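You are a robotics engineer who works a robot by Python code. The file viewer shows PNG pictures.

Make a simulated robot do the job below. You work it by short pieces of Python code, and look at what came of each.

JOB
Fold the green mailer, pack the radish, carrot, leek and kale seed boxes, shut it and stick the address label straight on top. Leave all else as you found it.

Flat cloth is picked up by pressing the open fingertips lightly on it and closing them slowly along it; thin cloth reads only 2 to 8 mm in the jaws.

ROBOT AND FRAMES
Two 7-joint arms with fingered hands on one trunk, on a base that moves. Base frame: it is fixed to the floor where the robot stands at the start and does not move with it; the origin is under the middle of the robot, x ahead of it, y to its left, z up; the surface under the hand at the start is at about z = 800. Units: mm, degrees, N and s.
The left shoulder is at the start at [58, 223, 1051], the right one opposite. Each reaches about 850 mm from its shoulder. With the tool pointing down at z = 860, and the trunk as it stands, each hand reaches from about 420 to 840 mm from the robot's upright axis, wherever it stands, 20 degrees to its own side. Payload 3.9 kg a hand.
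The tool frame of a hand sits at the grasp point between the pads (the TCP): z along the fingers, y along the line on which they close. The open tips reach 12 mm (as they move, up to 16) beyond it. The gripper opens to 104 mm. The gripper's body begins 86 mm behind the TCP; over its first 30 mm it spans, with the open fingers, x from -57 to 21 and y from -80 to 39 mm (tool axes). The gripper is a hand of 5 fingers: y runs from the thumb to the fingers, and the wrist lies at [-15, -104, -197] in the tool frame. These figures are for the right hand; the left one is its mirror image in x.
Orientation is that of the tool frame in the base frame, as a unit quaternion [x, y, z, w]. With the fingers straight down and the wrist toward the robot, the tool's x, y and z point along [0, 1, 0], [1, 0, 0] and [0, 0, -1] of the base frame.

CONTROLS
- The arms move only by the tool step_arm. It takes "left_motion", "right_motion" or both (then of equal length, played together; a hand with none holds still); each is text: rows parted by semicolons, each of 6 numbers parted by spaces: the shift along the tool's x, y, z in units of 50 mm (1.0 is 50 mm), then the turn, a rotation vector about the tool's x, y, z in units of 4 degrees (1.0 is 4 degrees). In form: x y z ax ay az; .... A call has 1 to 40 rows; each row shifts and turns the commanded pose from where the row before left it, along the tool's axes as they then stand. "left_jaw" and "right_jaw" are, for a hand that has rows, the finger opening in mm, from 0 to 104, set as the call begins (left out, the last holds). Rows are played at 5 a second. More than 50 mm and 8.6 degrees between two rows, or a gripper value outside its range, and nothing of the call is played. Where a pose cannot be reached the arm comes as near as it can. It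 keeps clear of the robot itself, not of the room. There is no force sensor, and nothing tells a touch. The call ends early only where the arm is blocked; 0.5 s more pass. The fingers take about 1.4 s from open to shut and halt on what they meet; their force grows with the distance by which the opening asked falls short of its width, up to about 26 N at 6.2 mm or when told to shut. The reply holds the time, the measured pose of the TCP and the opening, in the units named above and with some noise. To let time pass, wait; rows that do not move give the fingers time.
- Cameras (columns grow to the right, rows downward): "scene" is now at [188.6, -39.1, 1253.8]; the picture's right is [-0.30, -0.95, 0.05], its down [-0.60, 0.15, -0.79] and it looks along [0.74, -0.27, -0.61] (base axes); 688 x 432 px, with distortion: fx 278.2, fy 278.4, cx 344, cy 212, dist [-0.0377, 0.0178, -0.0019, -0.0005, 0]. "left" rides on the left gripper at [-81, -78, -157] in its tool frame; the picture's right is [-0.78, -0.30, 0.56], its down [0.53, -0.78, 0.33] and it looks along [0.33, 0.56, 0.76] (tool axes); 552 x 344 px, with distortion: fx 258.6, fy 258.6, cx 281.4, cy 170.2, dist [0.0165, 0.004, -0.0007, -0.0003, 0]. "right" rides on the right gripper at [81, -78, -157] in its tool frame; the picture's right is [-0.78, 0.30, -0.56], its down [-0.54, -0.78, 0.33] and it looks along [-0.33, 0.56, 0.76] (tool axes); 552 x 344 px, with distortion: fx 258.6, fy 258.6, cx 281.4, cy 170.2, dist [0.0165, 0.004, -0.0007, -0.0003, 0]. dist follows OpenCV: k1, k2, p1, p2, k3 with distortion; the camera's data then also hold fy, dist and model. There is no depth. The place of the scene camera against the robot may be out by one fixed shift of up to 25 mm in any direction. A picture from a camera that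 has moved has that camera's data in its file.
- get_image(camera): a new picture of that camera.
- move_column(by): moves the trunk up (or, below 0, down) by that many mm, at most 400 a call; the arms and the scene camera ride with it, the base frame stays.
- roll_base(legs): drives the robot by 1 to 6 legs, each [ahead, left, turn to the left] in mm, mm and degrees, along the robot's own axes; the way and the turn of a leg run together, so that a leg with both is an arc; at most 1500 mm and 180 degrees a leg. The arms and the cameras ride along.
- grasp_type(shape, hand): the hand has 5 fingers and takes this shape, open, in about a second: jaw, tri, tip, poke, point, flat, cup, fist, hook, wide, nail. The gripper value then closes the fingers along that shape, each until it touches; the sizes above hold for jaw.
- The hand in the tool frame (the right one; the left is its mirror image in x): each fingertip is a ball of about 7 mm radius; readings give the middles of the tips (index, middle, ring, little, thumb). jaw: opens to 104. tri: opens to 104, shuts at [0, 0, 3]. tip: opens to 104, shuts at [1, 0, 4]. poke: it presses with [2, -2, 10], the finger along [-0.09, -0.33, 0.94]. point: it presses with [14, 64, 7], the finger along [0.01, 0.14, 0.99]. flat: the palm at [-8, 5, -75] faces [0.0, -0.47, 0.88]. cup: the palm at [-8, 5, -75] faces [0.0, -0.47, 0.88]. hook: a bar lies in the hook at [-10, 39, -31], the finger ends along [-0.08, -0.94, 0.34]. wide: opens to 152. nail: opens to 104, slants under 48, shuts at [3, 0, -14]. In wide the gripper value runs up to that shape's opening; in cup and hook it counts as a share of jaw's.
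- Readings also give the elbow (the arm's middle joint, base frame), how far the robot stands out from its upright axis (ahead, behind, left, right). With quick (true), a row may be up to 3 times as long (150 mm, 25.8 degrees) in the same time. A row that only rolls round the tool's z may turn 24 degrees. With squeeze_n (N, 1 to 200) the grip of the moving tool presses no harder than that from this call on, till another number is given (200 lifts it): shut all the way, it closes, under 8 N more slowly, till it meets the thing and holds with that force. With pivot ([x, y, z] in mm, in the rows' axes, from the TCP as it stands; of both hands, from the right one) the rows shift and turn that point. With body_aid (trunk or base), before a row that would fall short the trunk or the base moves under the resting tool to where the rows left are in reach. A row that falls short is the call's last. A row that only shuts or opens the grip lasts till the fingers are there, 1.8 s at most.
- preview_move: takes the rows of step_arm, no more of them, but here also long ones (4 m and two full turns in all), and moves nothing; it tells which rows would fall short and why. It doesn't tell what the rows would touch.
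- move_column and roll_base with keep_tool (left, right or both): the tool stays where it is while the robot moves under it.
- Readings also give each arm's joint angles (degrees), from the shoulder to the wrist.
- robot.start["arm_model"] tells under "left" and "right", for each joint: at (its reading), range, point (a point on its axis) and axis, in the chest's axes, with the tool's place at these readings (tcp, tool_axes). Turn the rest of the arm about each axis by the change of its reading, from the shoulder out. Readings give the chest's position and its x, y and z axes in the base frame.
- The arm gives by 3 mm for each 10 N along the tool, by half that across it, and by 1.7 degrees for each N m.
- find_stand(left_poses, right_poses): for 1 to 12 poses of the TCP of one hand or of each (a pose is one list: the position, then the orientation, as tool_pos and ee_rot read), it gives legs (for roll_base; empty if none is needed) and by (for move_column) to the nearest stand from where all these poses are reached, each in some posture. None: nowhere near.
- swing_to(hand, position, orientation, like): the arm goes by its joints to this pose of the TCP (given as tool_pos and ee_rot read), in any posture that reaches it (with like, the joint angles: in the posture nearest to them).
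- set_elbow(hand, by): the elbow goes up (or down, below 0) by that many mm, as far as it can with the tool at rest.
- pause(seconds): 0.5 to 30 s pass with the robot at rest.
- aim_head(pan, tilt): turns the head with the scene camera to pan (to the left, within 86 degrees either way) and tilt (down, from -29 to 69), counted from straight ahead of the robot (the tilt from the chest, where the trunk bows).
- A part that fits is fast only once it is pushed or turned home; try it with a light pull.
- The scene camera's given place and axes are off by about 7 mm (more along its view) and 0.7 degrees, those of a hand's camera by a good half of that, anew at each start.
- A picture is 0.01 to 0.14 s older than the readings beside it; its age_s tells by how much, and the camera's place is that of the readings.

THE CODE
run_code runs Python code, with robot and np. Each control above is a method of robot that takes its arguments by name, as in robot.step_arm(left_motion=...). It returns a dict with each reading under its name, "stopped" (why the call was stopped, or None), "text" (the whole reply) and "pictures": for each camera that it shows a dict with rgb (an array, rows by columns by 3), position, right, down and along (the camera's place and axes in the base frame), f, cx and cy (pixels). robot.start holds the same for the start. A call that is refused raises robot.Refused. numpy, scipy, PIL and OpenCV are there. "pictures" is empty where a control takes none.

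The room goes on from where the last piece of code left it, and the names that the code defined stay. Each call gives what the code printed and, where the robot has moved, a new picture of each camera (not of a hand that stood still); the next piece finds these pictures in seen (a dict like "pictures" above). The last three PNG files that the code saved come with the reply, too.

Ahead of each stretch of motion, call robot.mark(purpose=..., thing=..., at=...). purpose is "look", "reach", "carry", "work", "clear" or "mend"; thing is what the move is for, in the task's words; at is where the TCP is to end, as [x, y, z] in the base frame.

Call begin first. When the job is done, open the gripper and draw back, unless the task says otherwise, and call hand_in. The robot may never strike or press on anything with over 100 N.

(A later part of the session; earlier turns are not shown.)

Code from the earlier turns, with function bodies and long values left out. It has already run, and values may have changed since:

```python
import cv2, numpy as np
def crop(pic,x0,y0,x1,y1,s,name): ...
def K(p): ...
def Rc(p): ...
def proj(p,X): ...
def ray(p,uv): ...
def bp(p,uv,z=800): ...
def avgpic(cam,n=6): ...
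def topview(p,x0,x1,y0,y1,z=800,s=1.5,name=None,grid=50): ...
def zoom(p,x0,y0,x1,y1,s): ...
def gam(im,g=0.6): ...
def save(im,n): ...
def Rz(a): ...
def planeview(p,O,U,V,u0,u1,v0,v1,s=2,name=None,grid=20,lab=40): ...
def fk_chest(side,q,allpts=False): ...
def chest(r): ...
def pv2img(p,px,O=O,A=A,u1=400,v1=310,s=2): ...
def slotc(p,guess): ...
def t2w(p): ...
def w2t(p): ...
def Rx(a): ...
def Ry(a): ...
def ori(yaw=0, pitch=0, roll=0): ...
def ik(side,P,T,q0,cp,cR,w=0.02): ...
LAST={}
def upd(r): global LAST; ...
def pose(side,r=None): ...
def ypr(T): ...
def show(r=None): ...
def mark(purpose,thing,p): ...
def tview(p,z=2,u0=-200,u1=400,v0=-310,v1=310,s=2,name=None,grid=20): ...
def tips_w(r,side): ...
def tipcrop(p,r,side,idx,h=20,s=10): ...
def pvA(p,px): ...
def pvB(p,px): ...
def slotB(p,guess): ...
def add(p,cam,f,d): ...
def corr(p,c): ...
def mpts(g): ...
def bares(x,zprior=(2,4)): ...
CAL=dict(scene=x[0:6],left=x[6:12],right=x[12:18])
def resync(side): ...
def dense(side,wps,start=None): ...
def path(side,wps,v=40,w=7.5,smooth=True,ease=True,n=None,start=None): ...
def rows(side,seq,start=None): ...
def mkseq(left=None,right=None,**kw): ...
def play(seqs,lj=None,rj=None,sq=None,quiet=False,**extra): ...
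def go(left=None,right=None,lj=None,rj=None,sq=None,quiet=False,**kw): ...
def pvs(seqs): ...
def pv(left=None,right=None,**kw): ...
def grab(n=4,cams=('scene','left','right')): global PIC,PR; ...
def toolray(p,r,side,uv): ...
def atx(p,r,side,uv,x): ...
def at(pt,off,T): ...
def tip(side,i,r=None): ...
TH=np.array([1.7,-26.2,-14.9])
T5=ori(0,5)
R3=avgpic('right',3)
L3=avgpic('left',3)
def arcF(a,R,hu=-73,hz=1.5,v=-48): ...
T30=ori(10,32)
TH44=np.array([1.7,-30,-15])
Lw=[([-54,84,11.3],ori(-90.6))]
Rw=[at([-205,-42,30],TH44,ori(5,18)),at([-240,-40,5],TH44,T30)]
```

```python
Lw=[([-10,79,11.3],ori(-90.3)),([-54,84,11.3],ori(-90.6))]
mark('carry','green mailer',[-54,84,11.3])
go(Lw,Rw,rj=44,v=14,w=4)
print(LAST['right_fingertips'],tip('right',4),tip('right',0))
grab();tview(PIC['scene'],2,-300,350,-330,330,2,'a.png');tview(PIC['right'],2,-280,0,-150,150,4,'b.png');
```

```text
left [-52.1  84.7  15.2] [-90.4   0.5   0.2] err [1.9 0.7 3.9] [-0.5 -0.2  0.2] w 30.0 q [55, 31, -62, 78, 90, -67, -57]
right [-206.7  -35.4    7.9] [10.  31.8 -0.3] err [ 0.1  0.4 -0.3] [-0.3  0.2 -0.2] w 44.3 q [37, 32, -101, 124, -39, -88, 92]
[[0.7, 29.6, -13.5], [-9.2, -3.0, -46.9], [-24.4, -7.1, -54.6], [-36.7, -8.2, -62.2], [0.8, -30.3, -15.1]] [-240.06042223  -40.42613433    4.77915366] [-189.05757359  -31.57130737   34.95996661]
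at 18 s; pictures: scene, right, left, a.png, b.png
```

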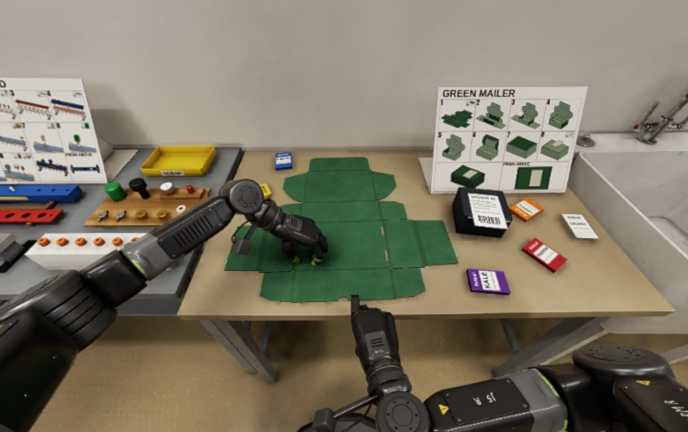

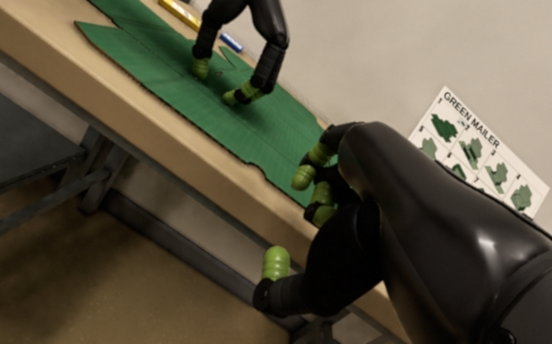

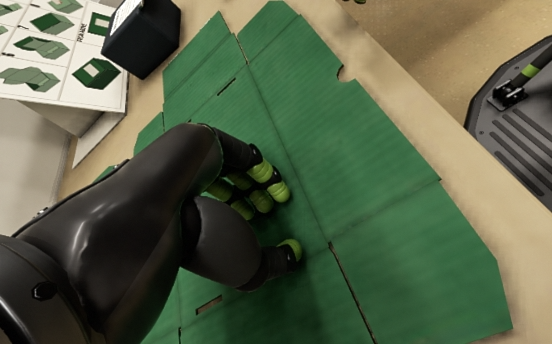

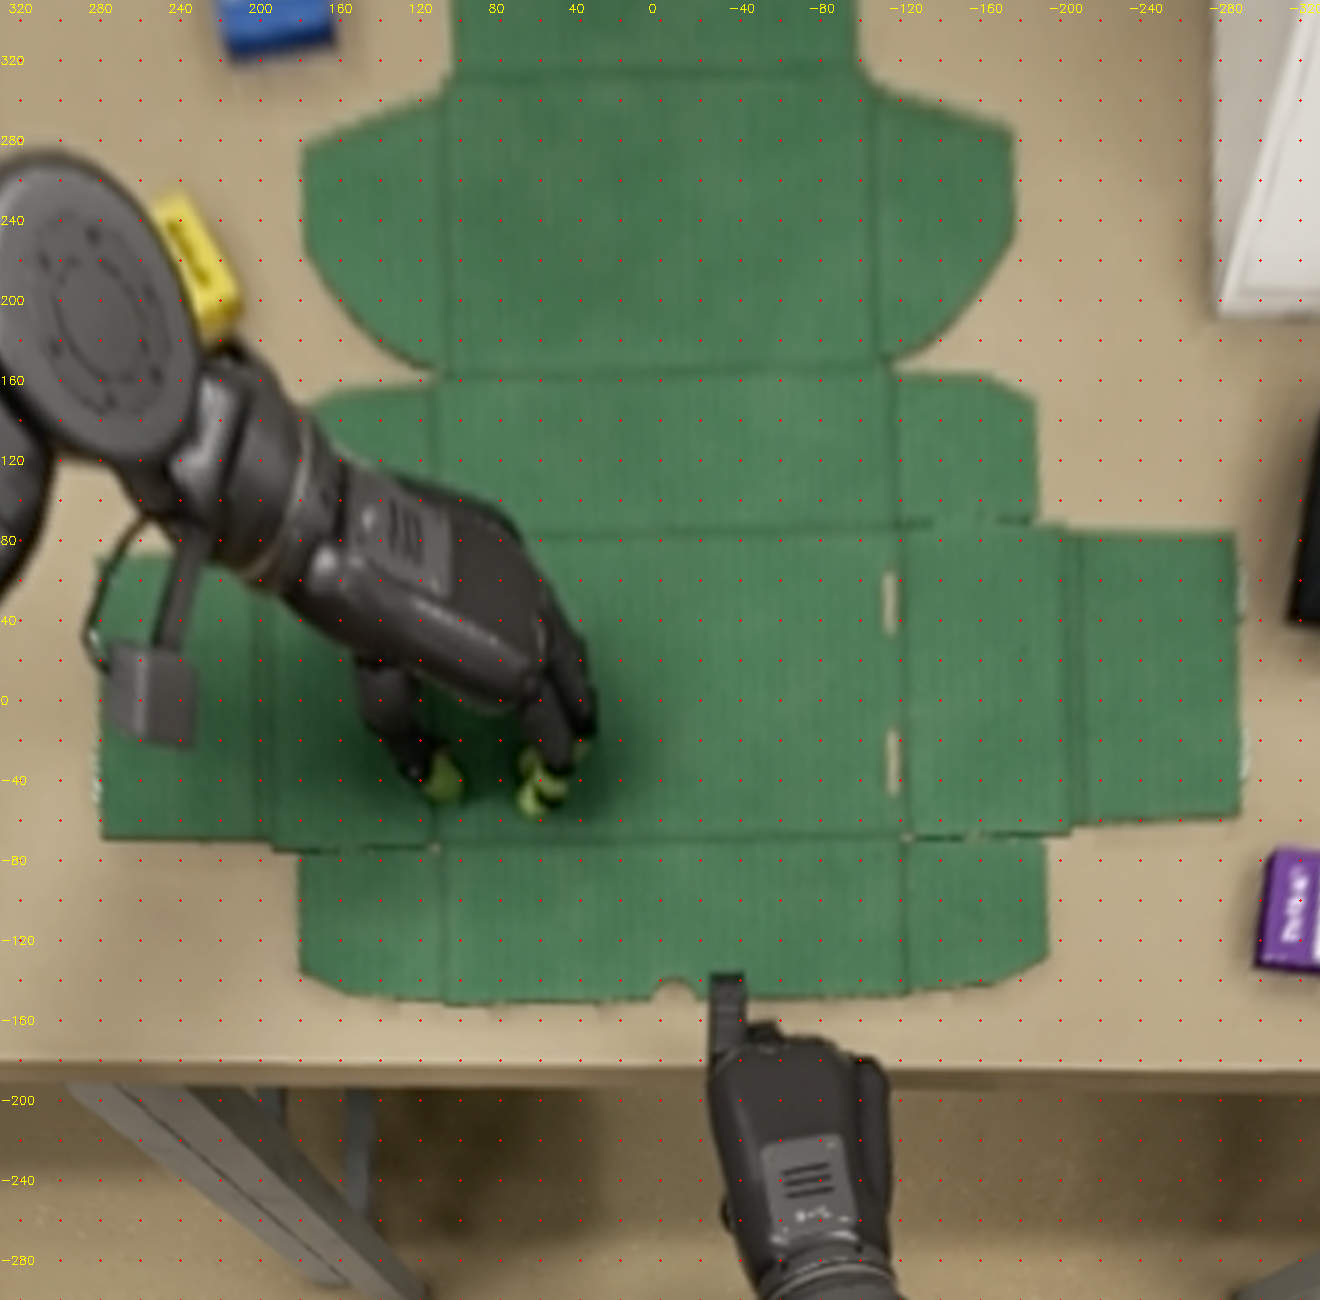

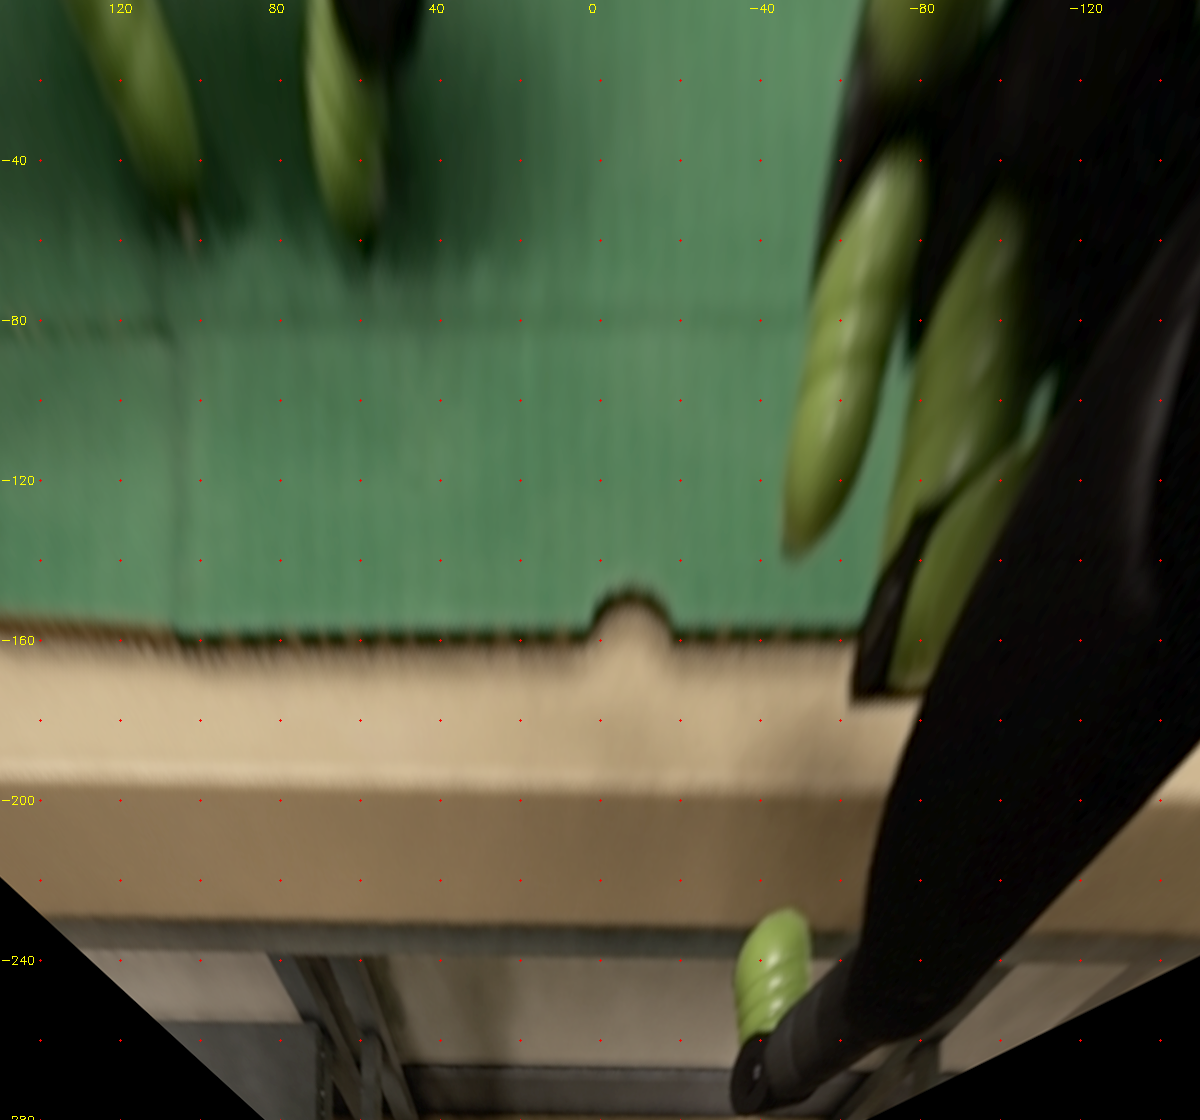

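```python
save(gam(zoom(PIC['right'],175,20,295,120,10),.5),'a.png')
save(gam(zoom(PIC['left'],210,130,330,290,7),.5),'b.png')
print(LAST['left_fingertips'],[tip('left',i).round(1) for i in range(5)])
print(LAST['chest position'],LAST['chest axes'])
```

```text
[[-6.2, 21.8, 4.4], [10.9, 22.4, 3.6], [27.3, 23.7, -0.5], [42.9, 24.6, -11.5], [1.4, -21.6, 3.4]] [array([-58.4,  62.9,  11. ]), array([-41.3,  62.2,  11.9]), array([-24.9,  60.8,  16. ]), array([-9.4, 59.9, 27.1]), array([-50.5, 106.3,  11.6])]
[89.5, 88.5, 1190.6] [[0.9496, -0.3122, -0.0294], [0.3123, 0.95, -0.0001], [0.0279, -0.0091, 0.9996]]
at 18 s; pictures: a.png, b.png
```

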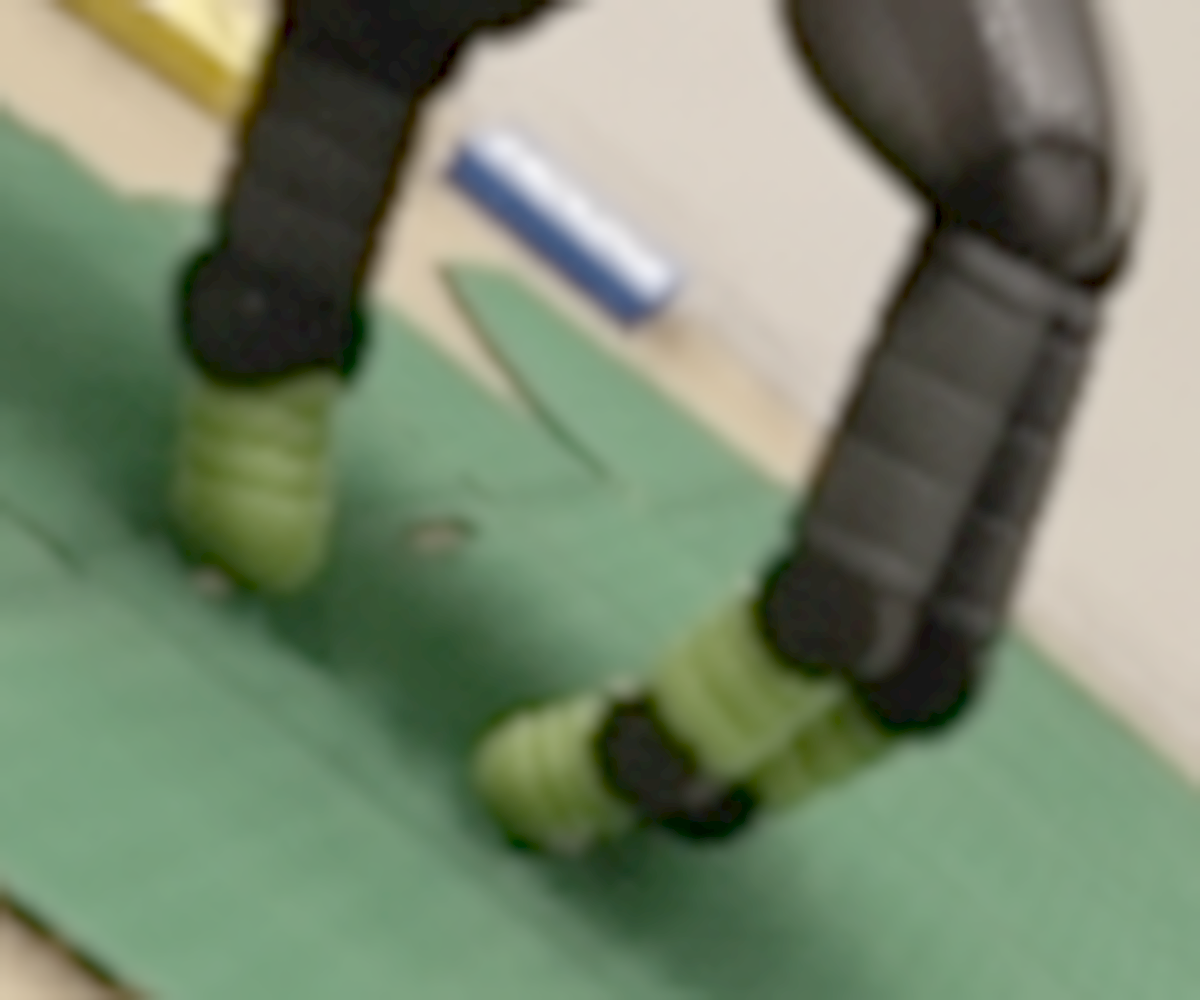

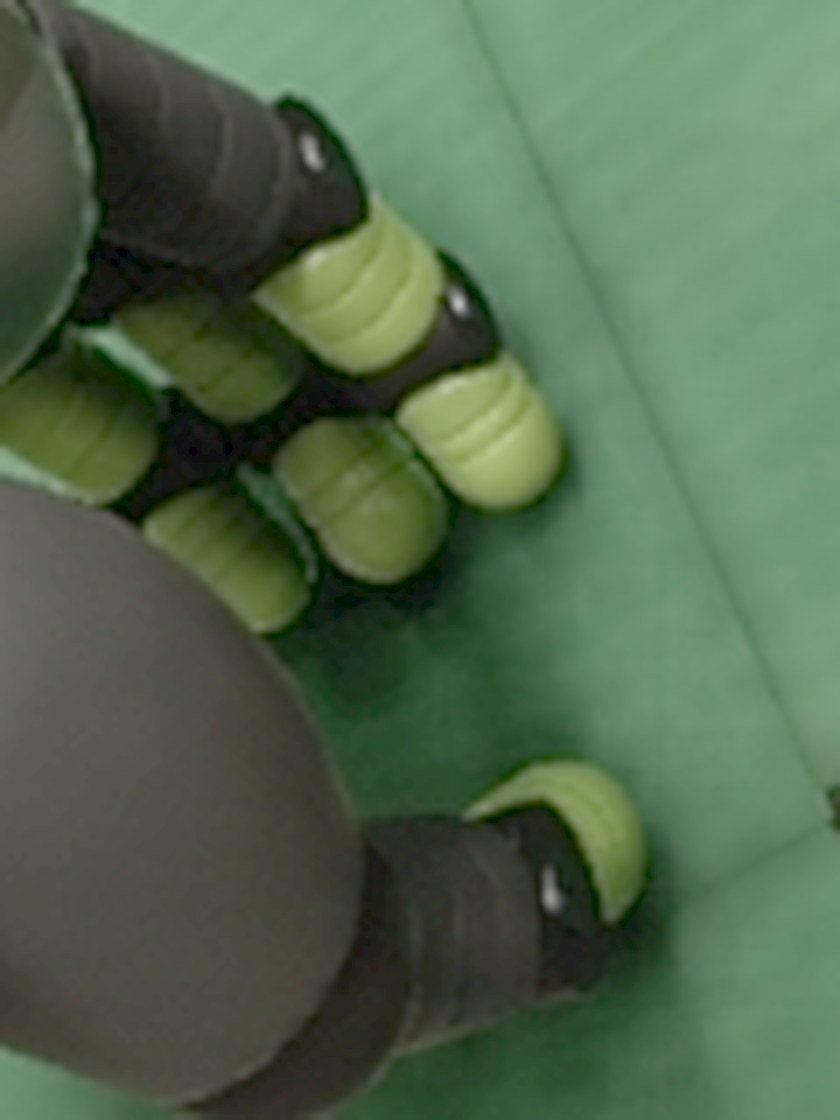

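```python
mark('mend','green mailer',[12,80,12.5])
go([([-45,84,24],None),([5,80,25],ori(-90)),([12,80,22],ori(-90))],None,lj=104,v=16)
go([([12,80,12],None)],None,v=4)
print(LAST['left_fingertips'],[tip('left',i).round(1) for i in range(5)])
Rr=avgpic('right',3);save(gam(zoom(Rr,150,0,330,140,7),.5),'a.png')
```

```text
left [13.8 80.3 23.1] [-89.9   0.5   0.1] err [1.8 0.3 1.1] [-0.5 -0.1  0.1] w 101.7 q [62, 21, -61, 56, 91, -71, -67]
left [13.7 81.1 13.3] [-90.2   0.6   0.4] err [1.7 1.1 1.3] [-0.6 -0.4 -0.2] w 101.7 q [61, 20, -60, 55, 91, -70, -69]
[[-7.2, 57.4, 3.3], [11.2, 59.1, 4.8], [28.1, 58.6, 1.6], [42.1, 53.6, -17.8], [-0.2, -59.6, 1.9]] [array([ 6.4, 23.7, 10.6]), array([24.8, 22. ,  9.2]), array([41.7, 22.5, 12.6]), array([55.5, 27.6, 32. ]), array([ 13.7, 140.7,  10.7])]
at 21 s; pictures: scene, left, a.png
```

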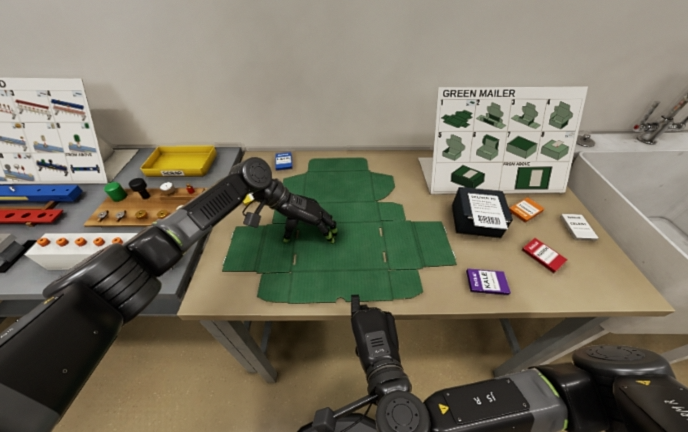

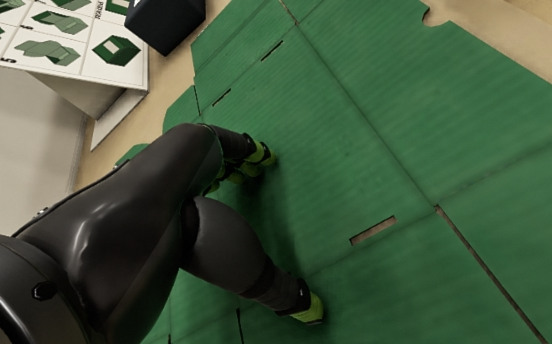

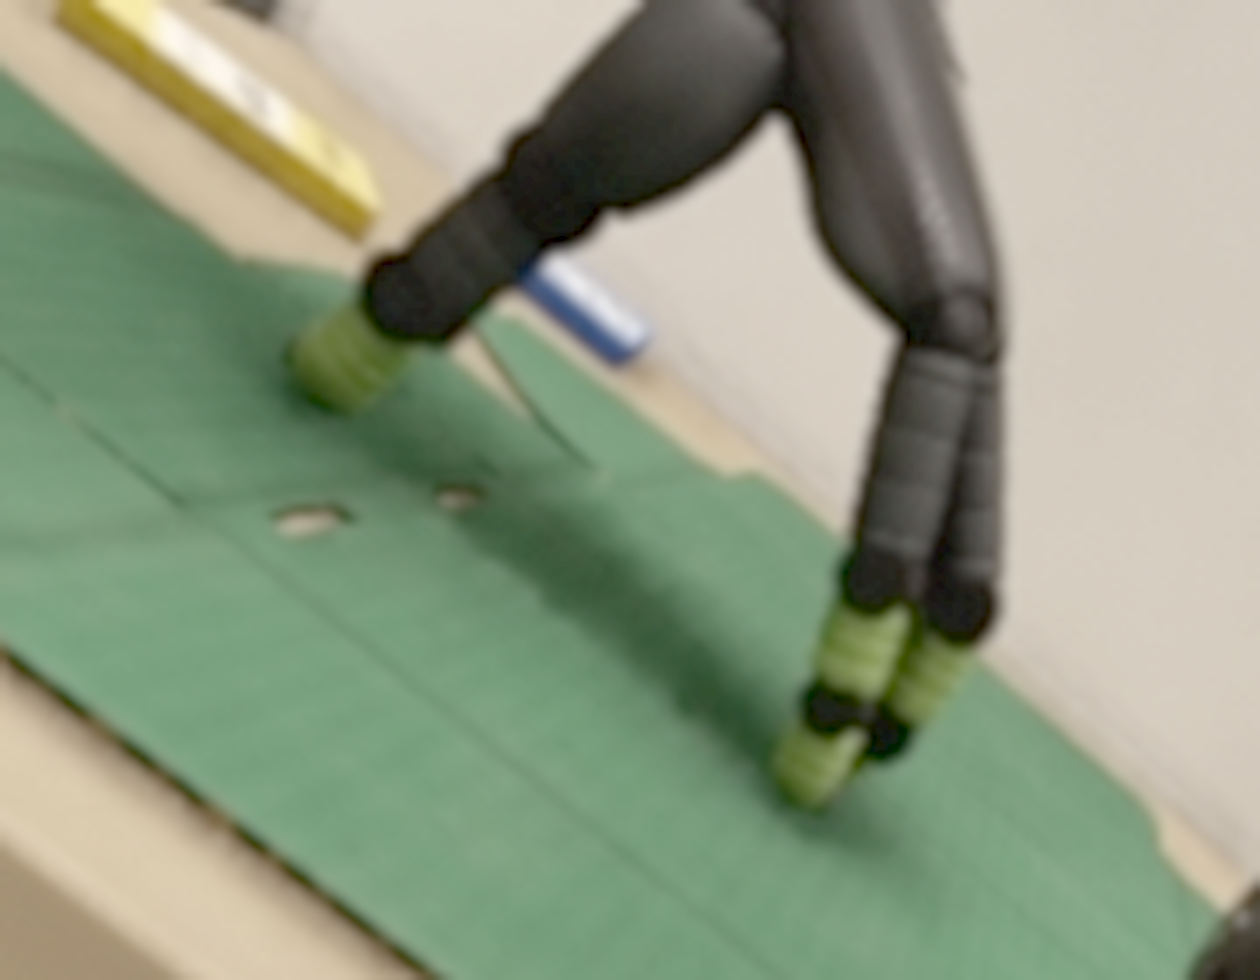

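```python
mark('carry','green mailer',[-50,90,10])
go([([12,80,9.8],None)],None,v=4)
go([([-2,86,9.8],ori(-90.3)),([-50,89,9.8],ori(-90.6))],None,v=14)
grab();tview(PIC['scene'],2,-300,350,-330,330,2,'a.png');tview(PIC['left'],2,-280,50,-150,150,3,'b.png');
```

```text
left [13.8 81.  12.9] [-89.9   0.9   0.5] err [1.8 1.  3.1] [-0.9 -0.5  0.1] w 101.0 q [61, 20, -60, 55, 92, -70, -69]
left [-47.4  90.4  13.6] [-90.    1.    0.4] err [2.6 1.4 3.8] [-1.  -0.4  0.6] w 101.5 q [55, 31, -62, 76, 90, -67, -59]
at 23 s; pictures: scene, left, a.png, b.png
```

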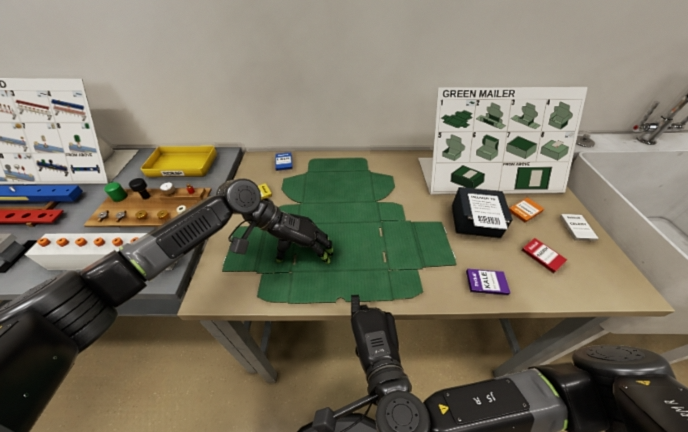

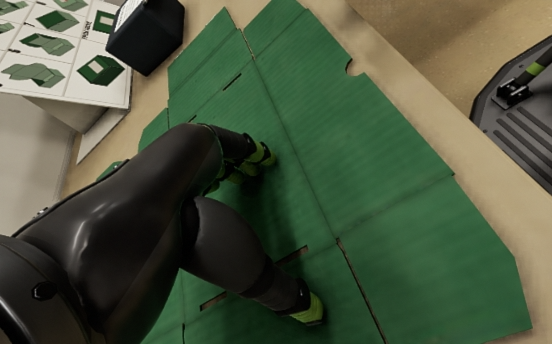

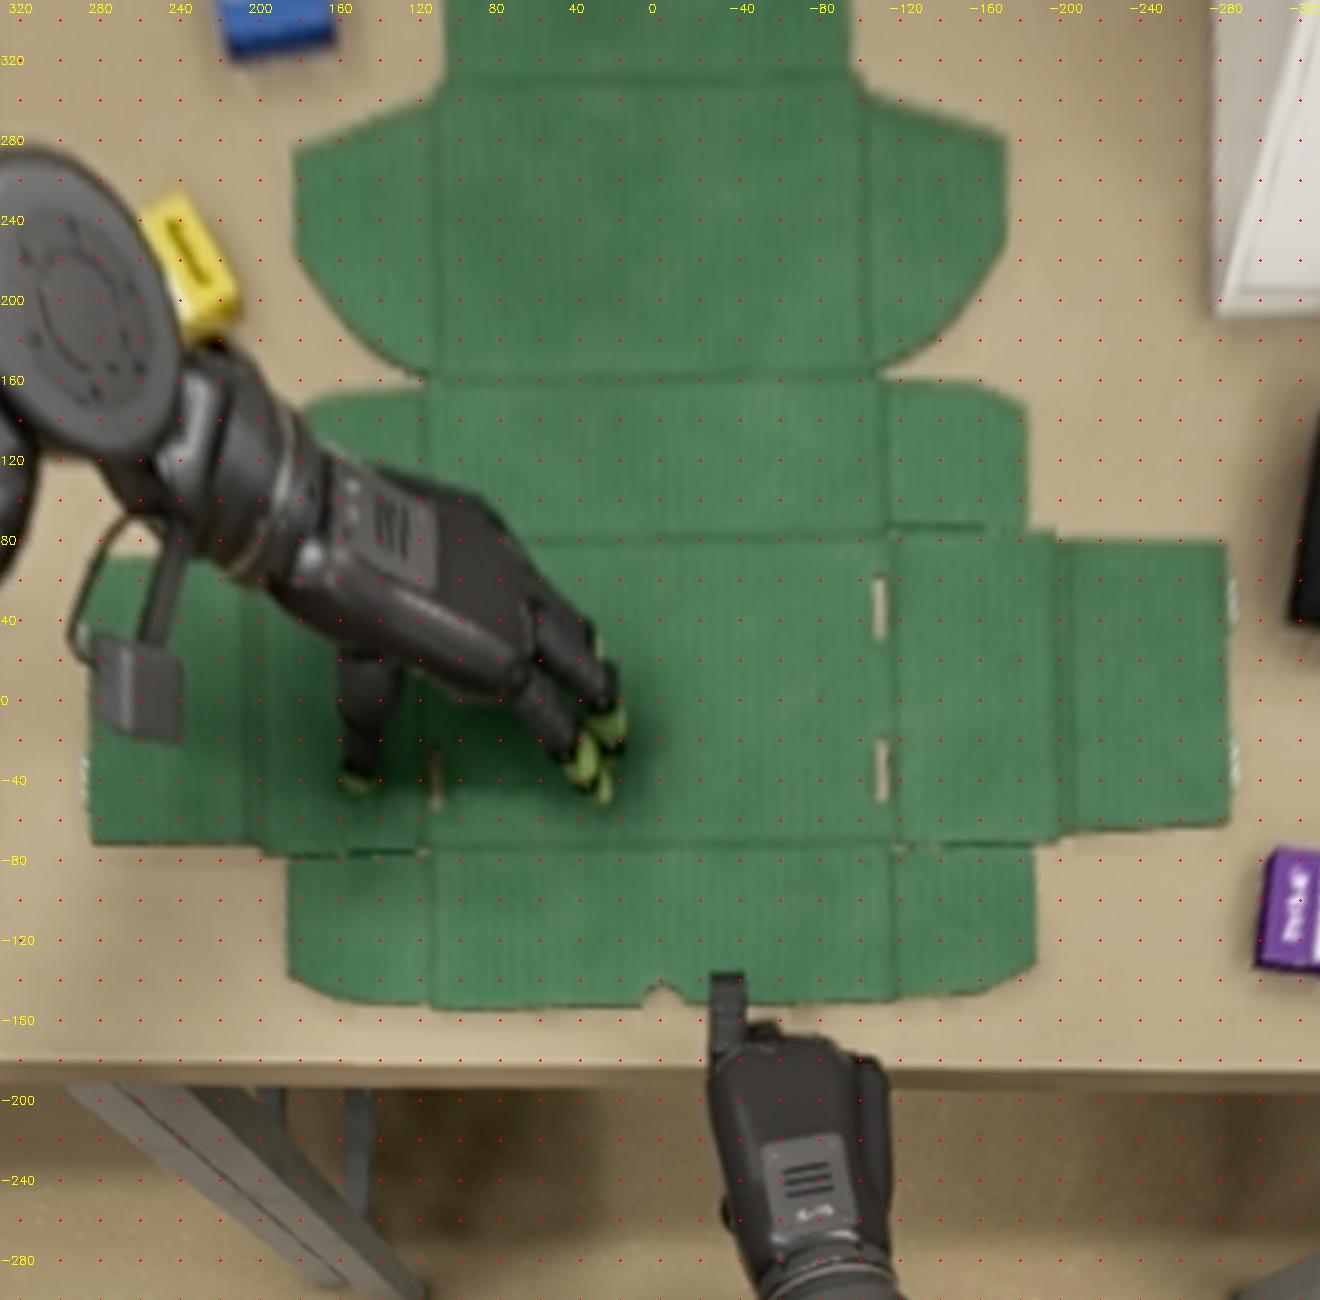

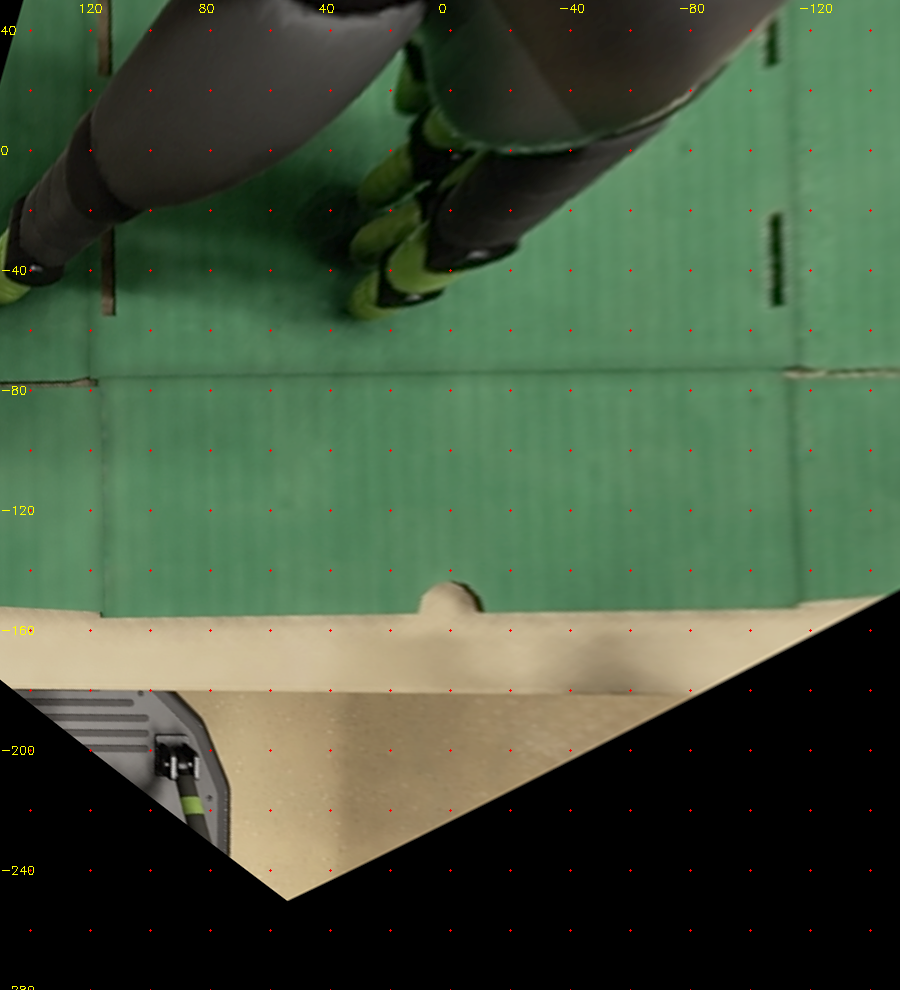

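```python
LM=np.array([11.2,59.1,4.8]);RI=np.array([0.7,29.6,-13.5]);TH44=np.array([0.8,-30.3,-15.1])
TL=ori(-20,-5);TR=ori(20,-10)
Lw=[([-45,100,40],ori(-85)),at([75,235,45],LM,ori(-35,-4)),at([92,243,16],LM,TL)]
Rw=[at([-160,-60,70],RI,ori(12,22)),at([70,-220,55],RI,ori(20,-6)),at([102,-236,18],RI,TR)]
pv(Lw,Rw)
pv(Lw+[at([-75,250,7],LM,TL),([-150,90,12],ori(-90))],Rw+[at([-68,-228,9],RI,TR),at([-320,-60,20],TH44,ori(45,32)),at([-290,-60,-12],TH44,ori(45,32)),at([-230,-60,70],TH44,ori(45,10))])
```

```text
12 rows: every row is in reach
left fingertips at the last pose, as now bent (base frame): [[777.0, 109.0, 818.0], [789.0, 122.0, 817.0], [799.0, 136.0, 820.0], [805.0, 149.0, 838.0], [689.0, 187.0, 829.0]]
right fingertips at the last pose, as now bent (base frame): [[650.0, -336.0, 820.0], [624.0, -347.0, 858.0], [623.0, -363.0, 867.0], [623.0, -375.0, 874.0], [592.0, -338.0, 831.0]]
28 rows: every row is in reach
left fingertips at the last pose, as now bent (base frame): [[487.0, -1.0, 809.0], [503.0, -8.0, 808.0], [520.0, -13.0, 811.0], [535.0, -12.0, 829.0], [530.0, 109.0, 810.0]]
right fingertips at the last pose, as now bent (base frame): [[441.0, -39.0, 879.0], [411.0, -65.0, 906.0], [415.0, -82.0, 913.0], [418.0, -93.0, 920.0], [389.0, -66.0, 870.0]]
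at 23 s; pictures: scene
```

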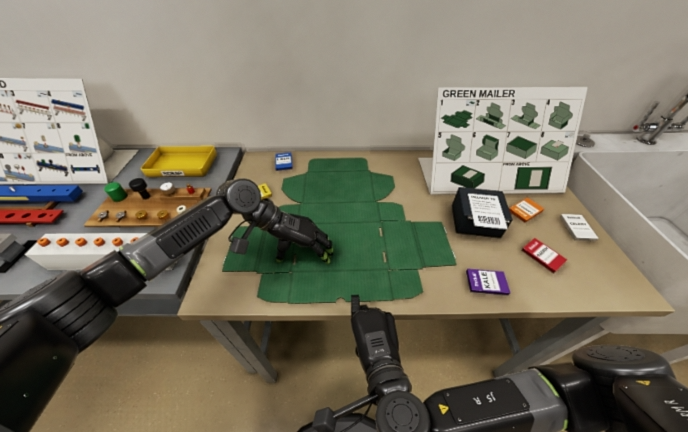

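```python
mark('reach','green mailer',Lw[-1][0])
go(Lw,Rw)
print([tip('left',i).round(1) for i in (0,1,4)],[tip('right',i).round(1) for i in (0,4)])
go([at([90,243,6.5],LM,TL)],[at([100,-236,7],RI,TR)],v=5)
print([tip('left',i).round(1) for i in (0,1,4)],[tip('right',i).round(1) for i in (0,4)])
```

```text
left [ 35.5 252.9  27.1] [-20.2  -4.9  -0.4] err [2.2 0.5 1.2] [-0.4  0.1 -0.2] w 101.4 q [55, 44, -60, 80, 59, -56, 12]
right [  72.4 -244.3   11. ] [ 19.9 -10.1   0. ] err [-0.3  3.2  1.2] [-0.   0.1 -0.1] w 44.3 q [74, 35, -90, 61, 78, -48, 9]
[array([ 86.4, 226.5,  18.9]), array([ 93.5, 242.9,  18. ]), array([-20.5, 273.3,  30.3])] [array([ 101.8, -232.9,   19.1]), array([  46.5, -252.8,   31.2])]
left [ 32.9 254.4  16.6] [-20.3  -4.8  -0.2] err [1.7 2.  0.2] [-0.3 -0.1 -0.2] w 101.4 q [54, 44, -60, 79, 58, -55, 11]
right [  70.8 -246.8    0.7] [ 19.9 -10.1  -0.1] err [0.1 0.6 1.9] [-0.2  0.  -0.1] w 44.3 q [73, 34, -90, 60, 77, -47, 9]
[array([ 83.8, 227.9,   8.5]), array([ 91. , 244.4,   7.7]), array([-23. , 274.9,  19.7])] [array([ 100.1, -235.4,    8.8]), array([  44.9, -255.3,   20.9])]
at 27 s; pictures: scene, right, left
```

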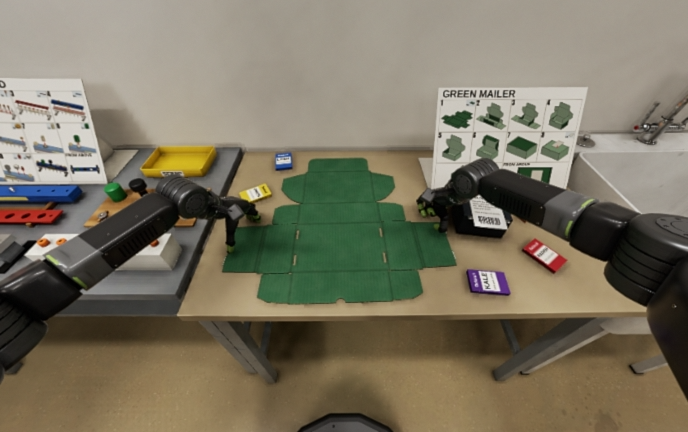

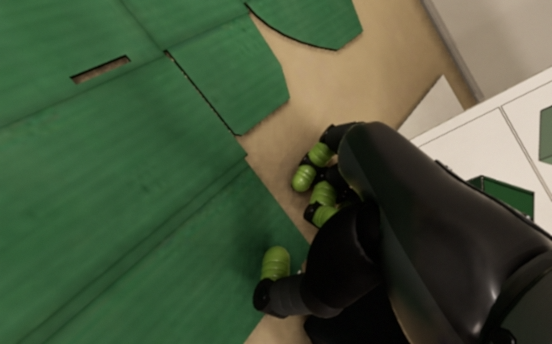

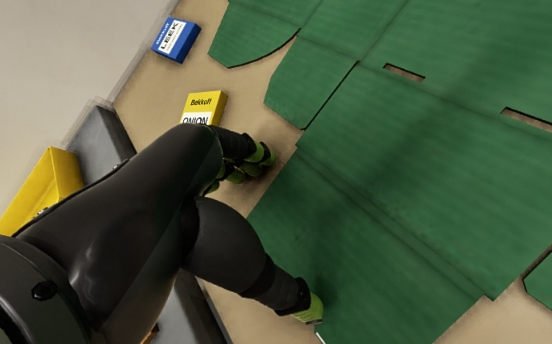

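```python
mark('carry','green mailer',at([-67,251,5],LM,TL)[0])
go([at([84,243,5],LM,TL),at([30,248,5],LM,TL)],[at([88,-236,6.3],RI,TR),at([25,-231,6.5],RI,TR)],v=12,smooth=False)
print([tip('left',i).round(1) for i in (0,1,4)],[tip('right',i).round(1) for i in (0,4)])
grab(3);tview(PIC['scene'],2,-300,350,-330,330,2,'a.png');
```

```text
left [-25.6 259.   16.6] [-20.2  -4.4  -0.2] err [3.1 1.5 1.7] [-0.3 -0.5 -0.2] w 101.5 q [48, 52, -59, 95, 54, -55, 20]
right [  -4.3 -242.2   -0.4] [ 19.9 -10.   -0.1] err [0.1 0.2 1.3] [-0.1 -0.  -0.1] w 44.4 q [73, 46, -93, 84, 66, -47, 27]
[array([ 25.9, 233. ,   9.6]), array([ 32.5, 248.9,   8.1]), array([-81.6, 279.3,  19.3])] [array([  25.1, -230.8,    7.8]), array([ -30.1, -250.7,   19.7])]
at 29 s; pictures: scene, right, left, a.png
```

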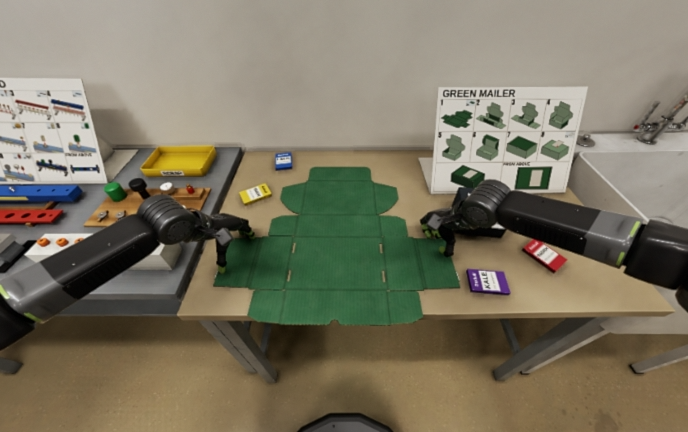

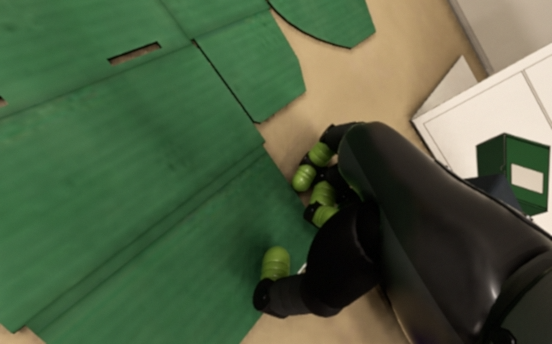

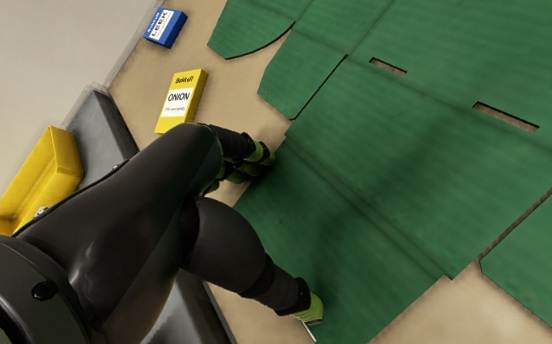

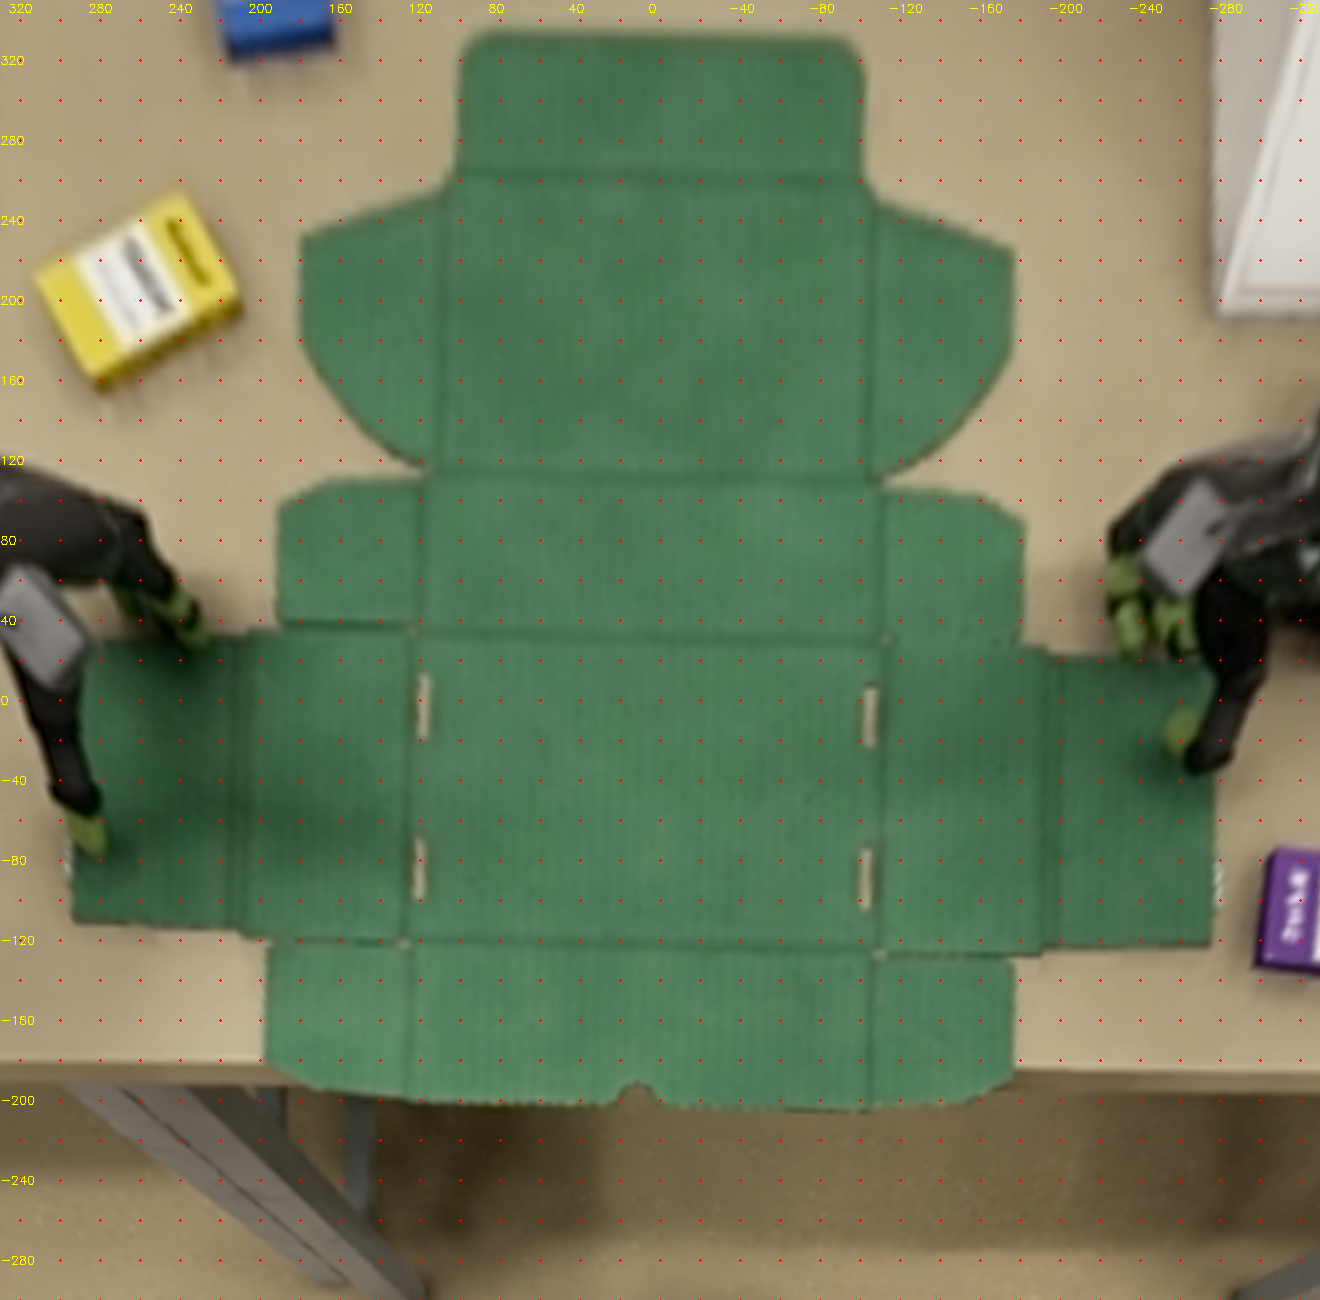

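```python
mark('carry','green mailer',at([-80,248,5.3],LM,TL)[0])
go([at([-80,248,5.5],LM,TL)],[at([-77,-231,6.6],RI,TR)],v=20)
print([tip('left',i).round(1) for i in (0,1,4)],[tip('right',i).round(1) for i in (0,4)])
grab(4);tview(PIC['scene'],2,-350,300,-330,330,2,'a.png');tview(PIC['left'],2,-320,50,-50,320,3,'b.png');tview(PIC['right'],2,-320,50,-320,50,3,'c.png');
```

```text
left [-135.7  259.1   16.2] [-20.4  -4.5  -0.3] err [3.  1.7 0.8] [-0.4 -0.4 -0.3] w 100.9 q [36, 67, -58, 118, 45, -53, 34]
right [-104.5 -244.6    0.2] [ 19.9 -10.   -0.1] err [ 1.9 -2.1  1.8] [-0.1 -0.  -0.1] w 44.4 q [69, 58, -95, 108, 52, -50, 42]
[array([-85.7, 234.1,   8.8]), array([-77.7, 248.9,   7.5]), array([-191.6,  279.7,   18.9])] [array([ -75.1, -233.1,    8.4]), array([-130.4, -253.1,   20.3])]
at 31 s; pictures: scene, right, left, a.png, b.png, c.png
```

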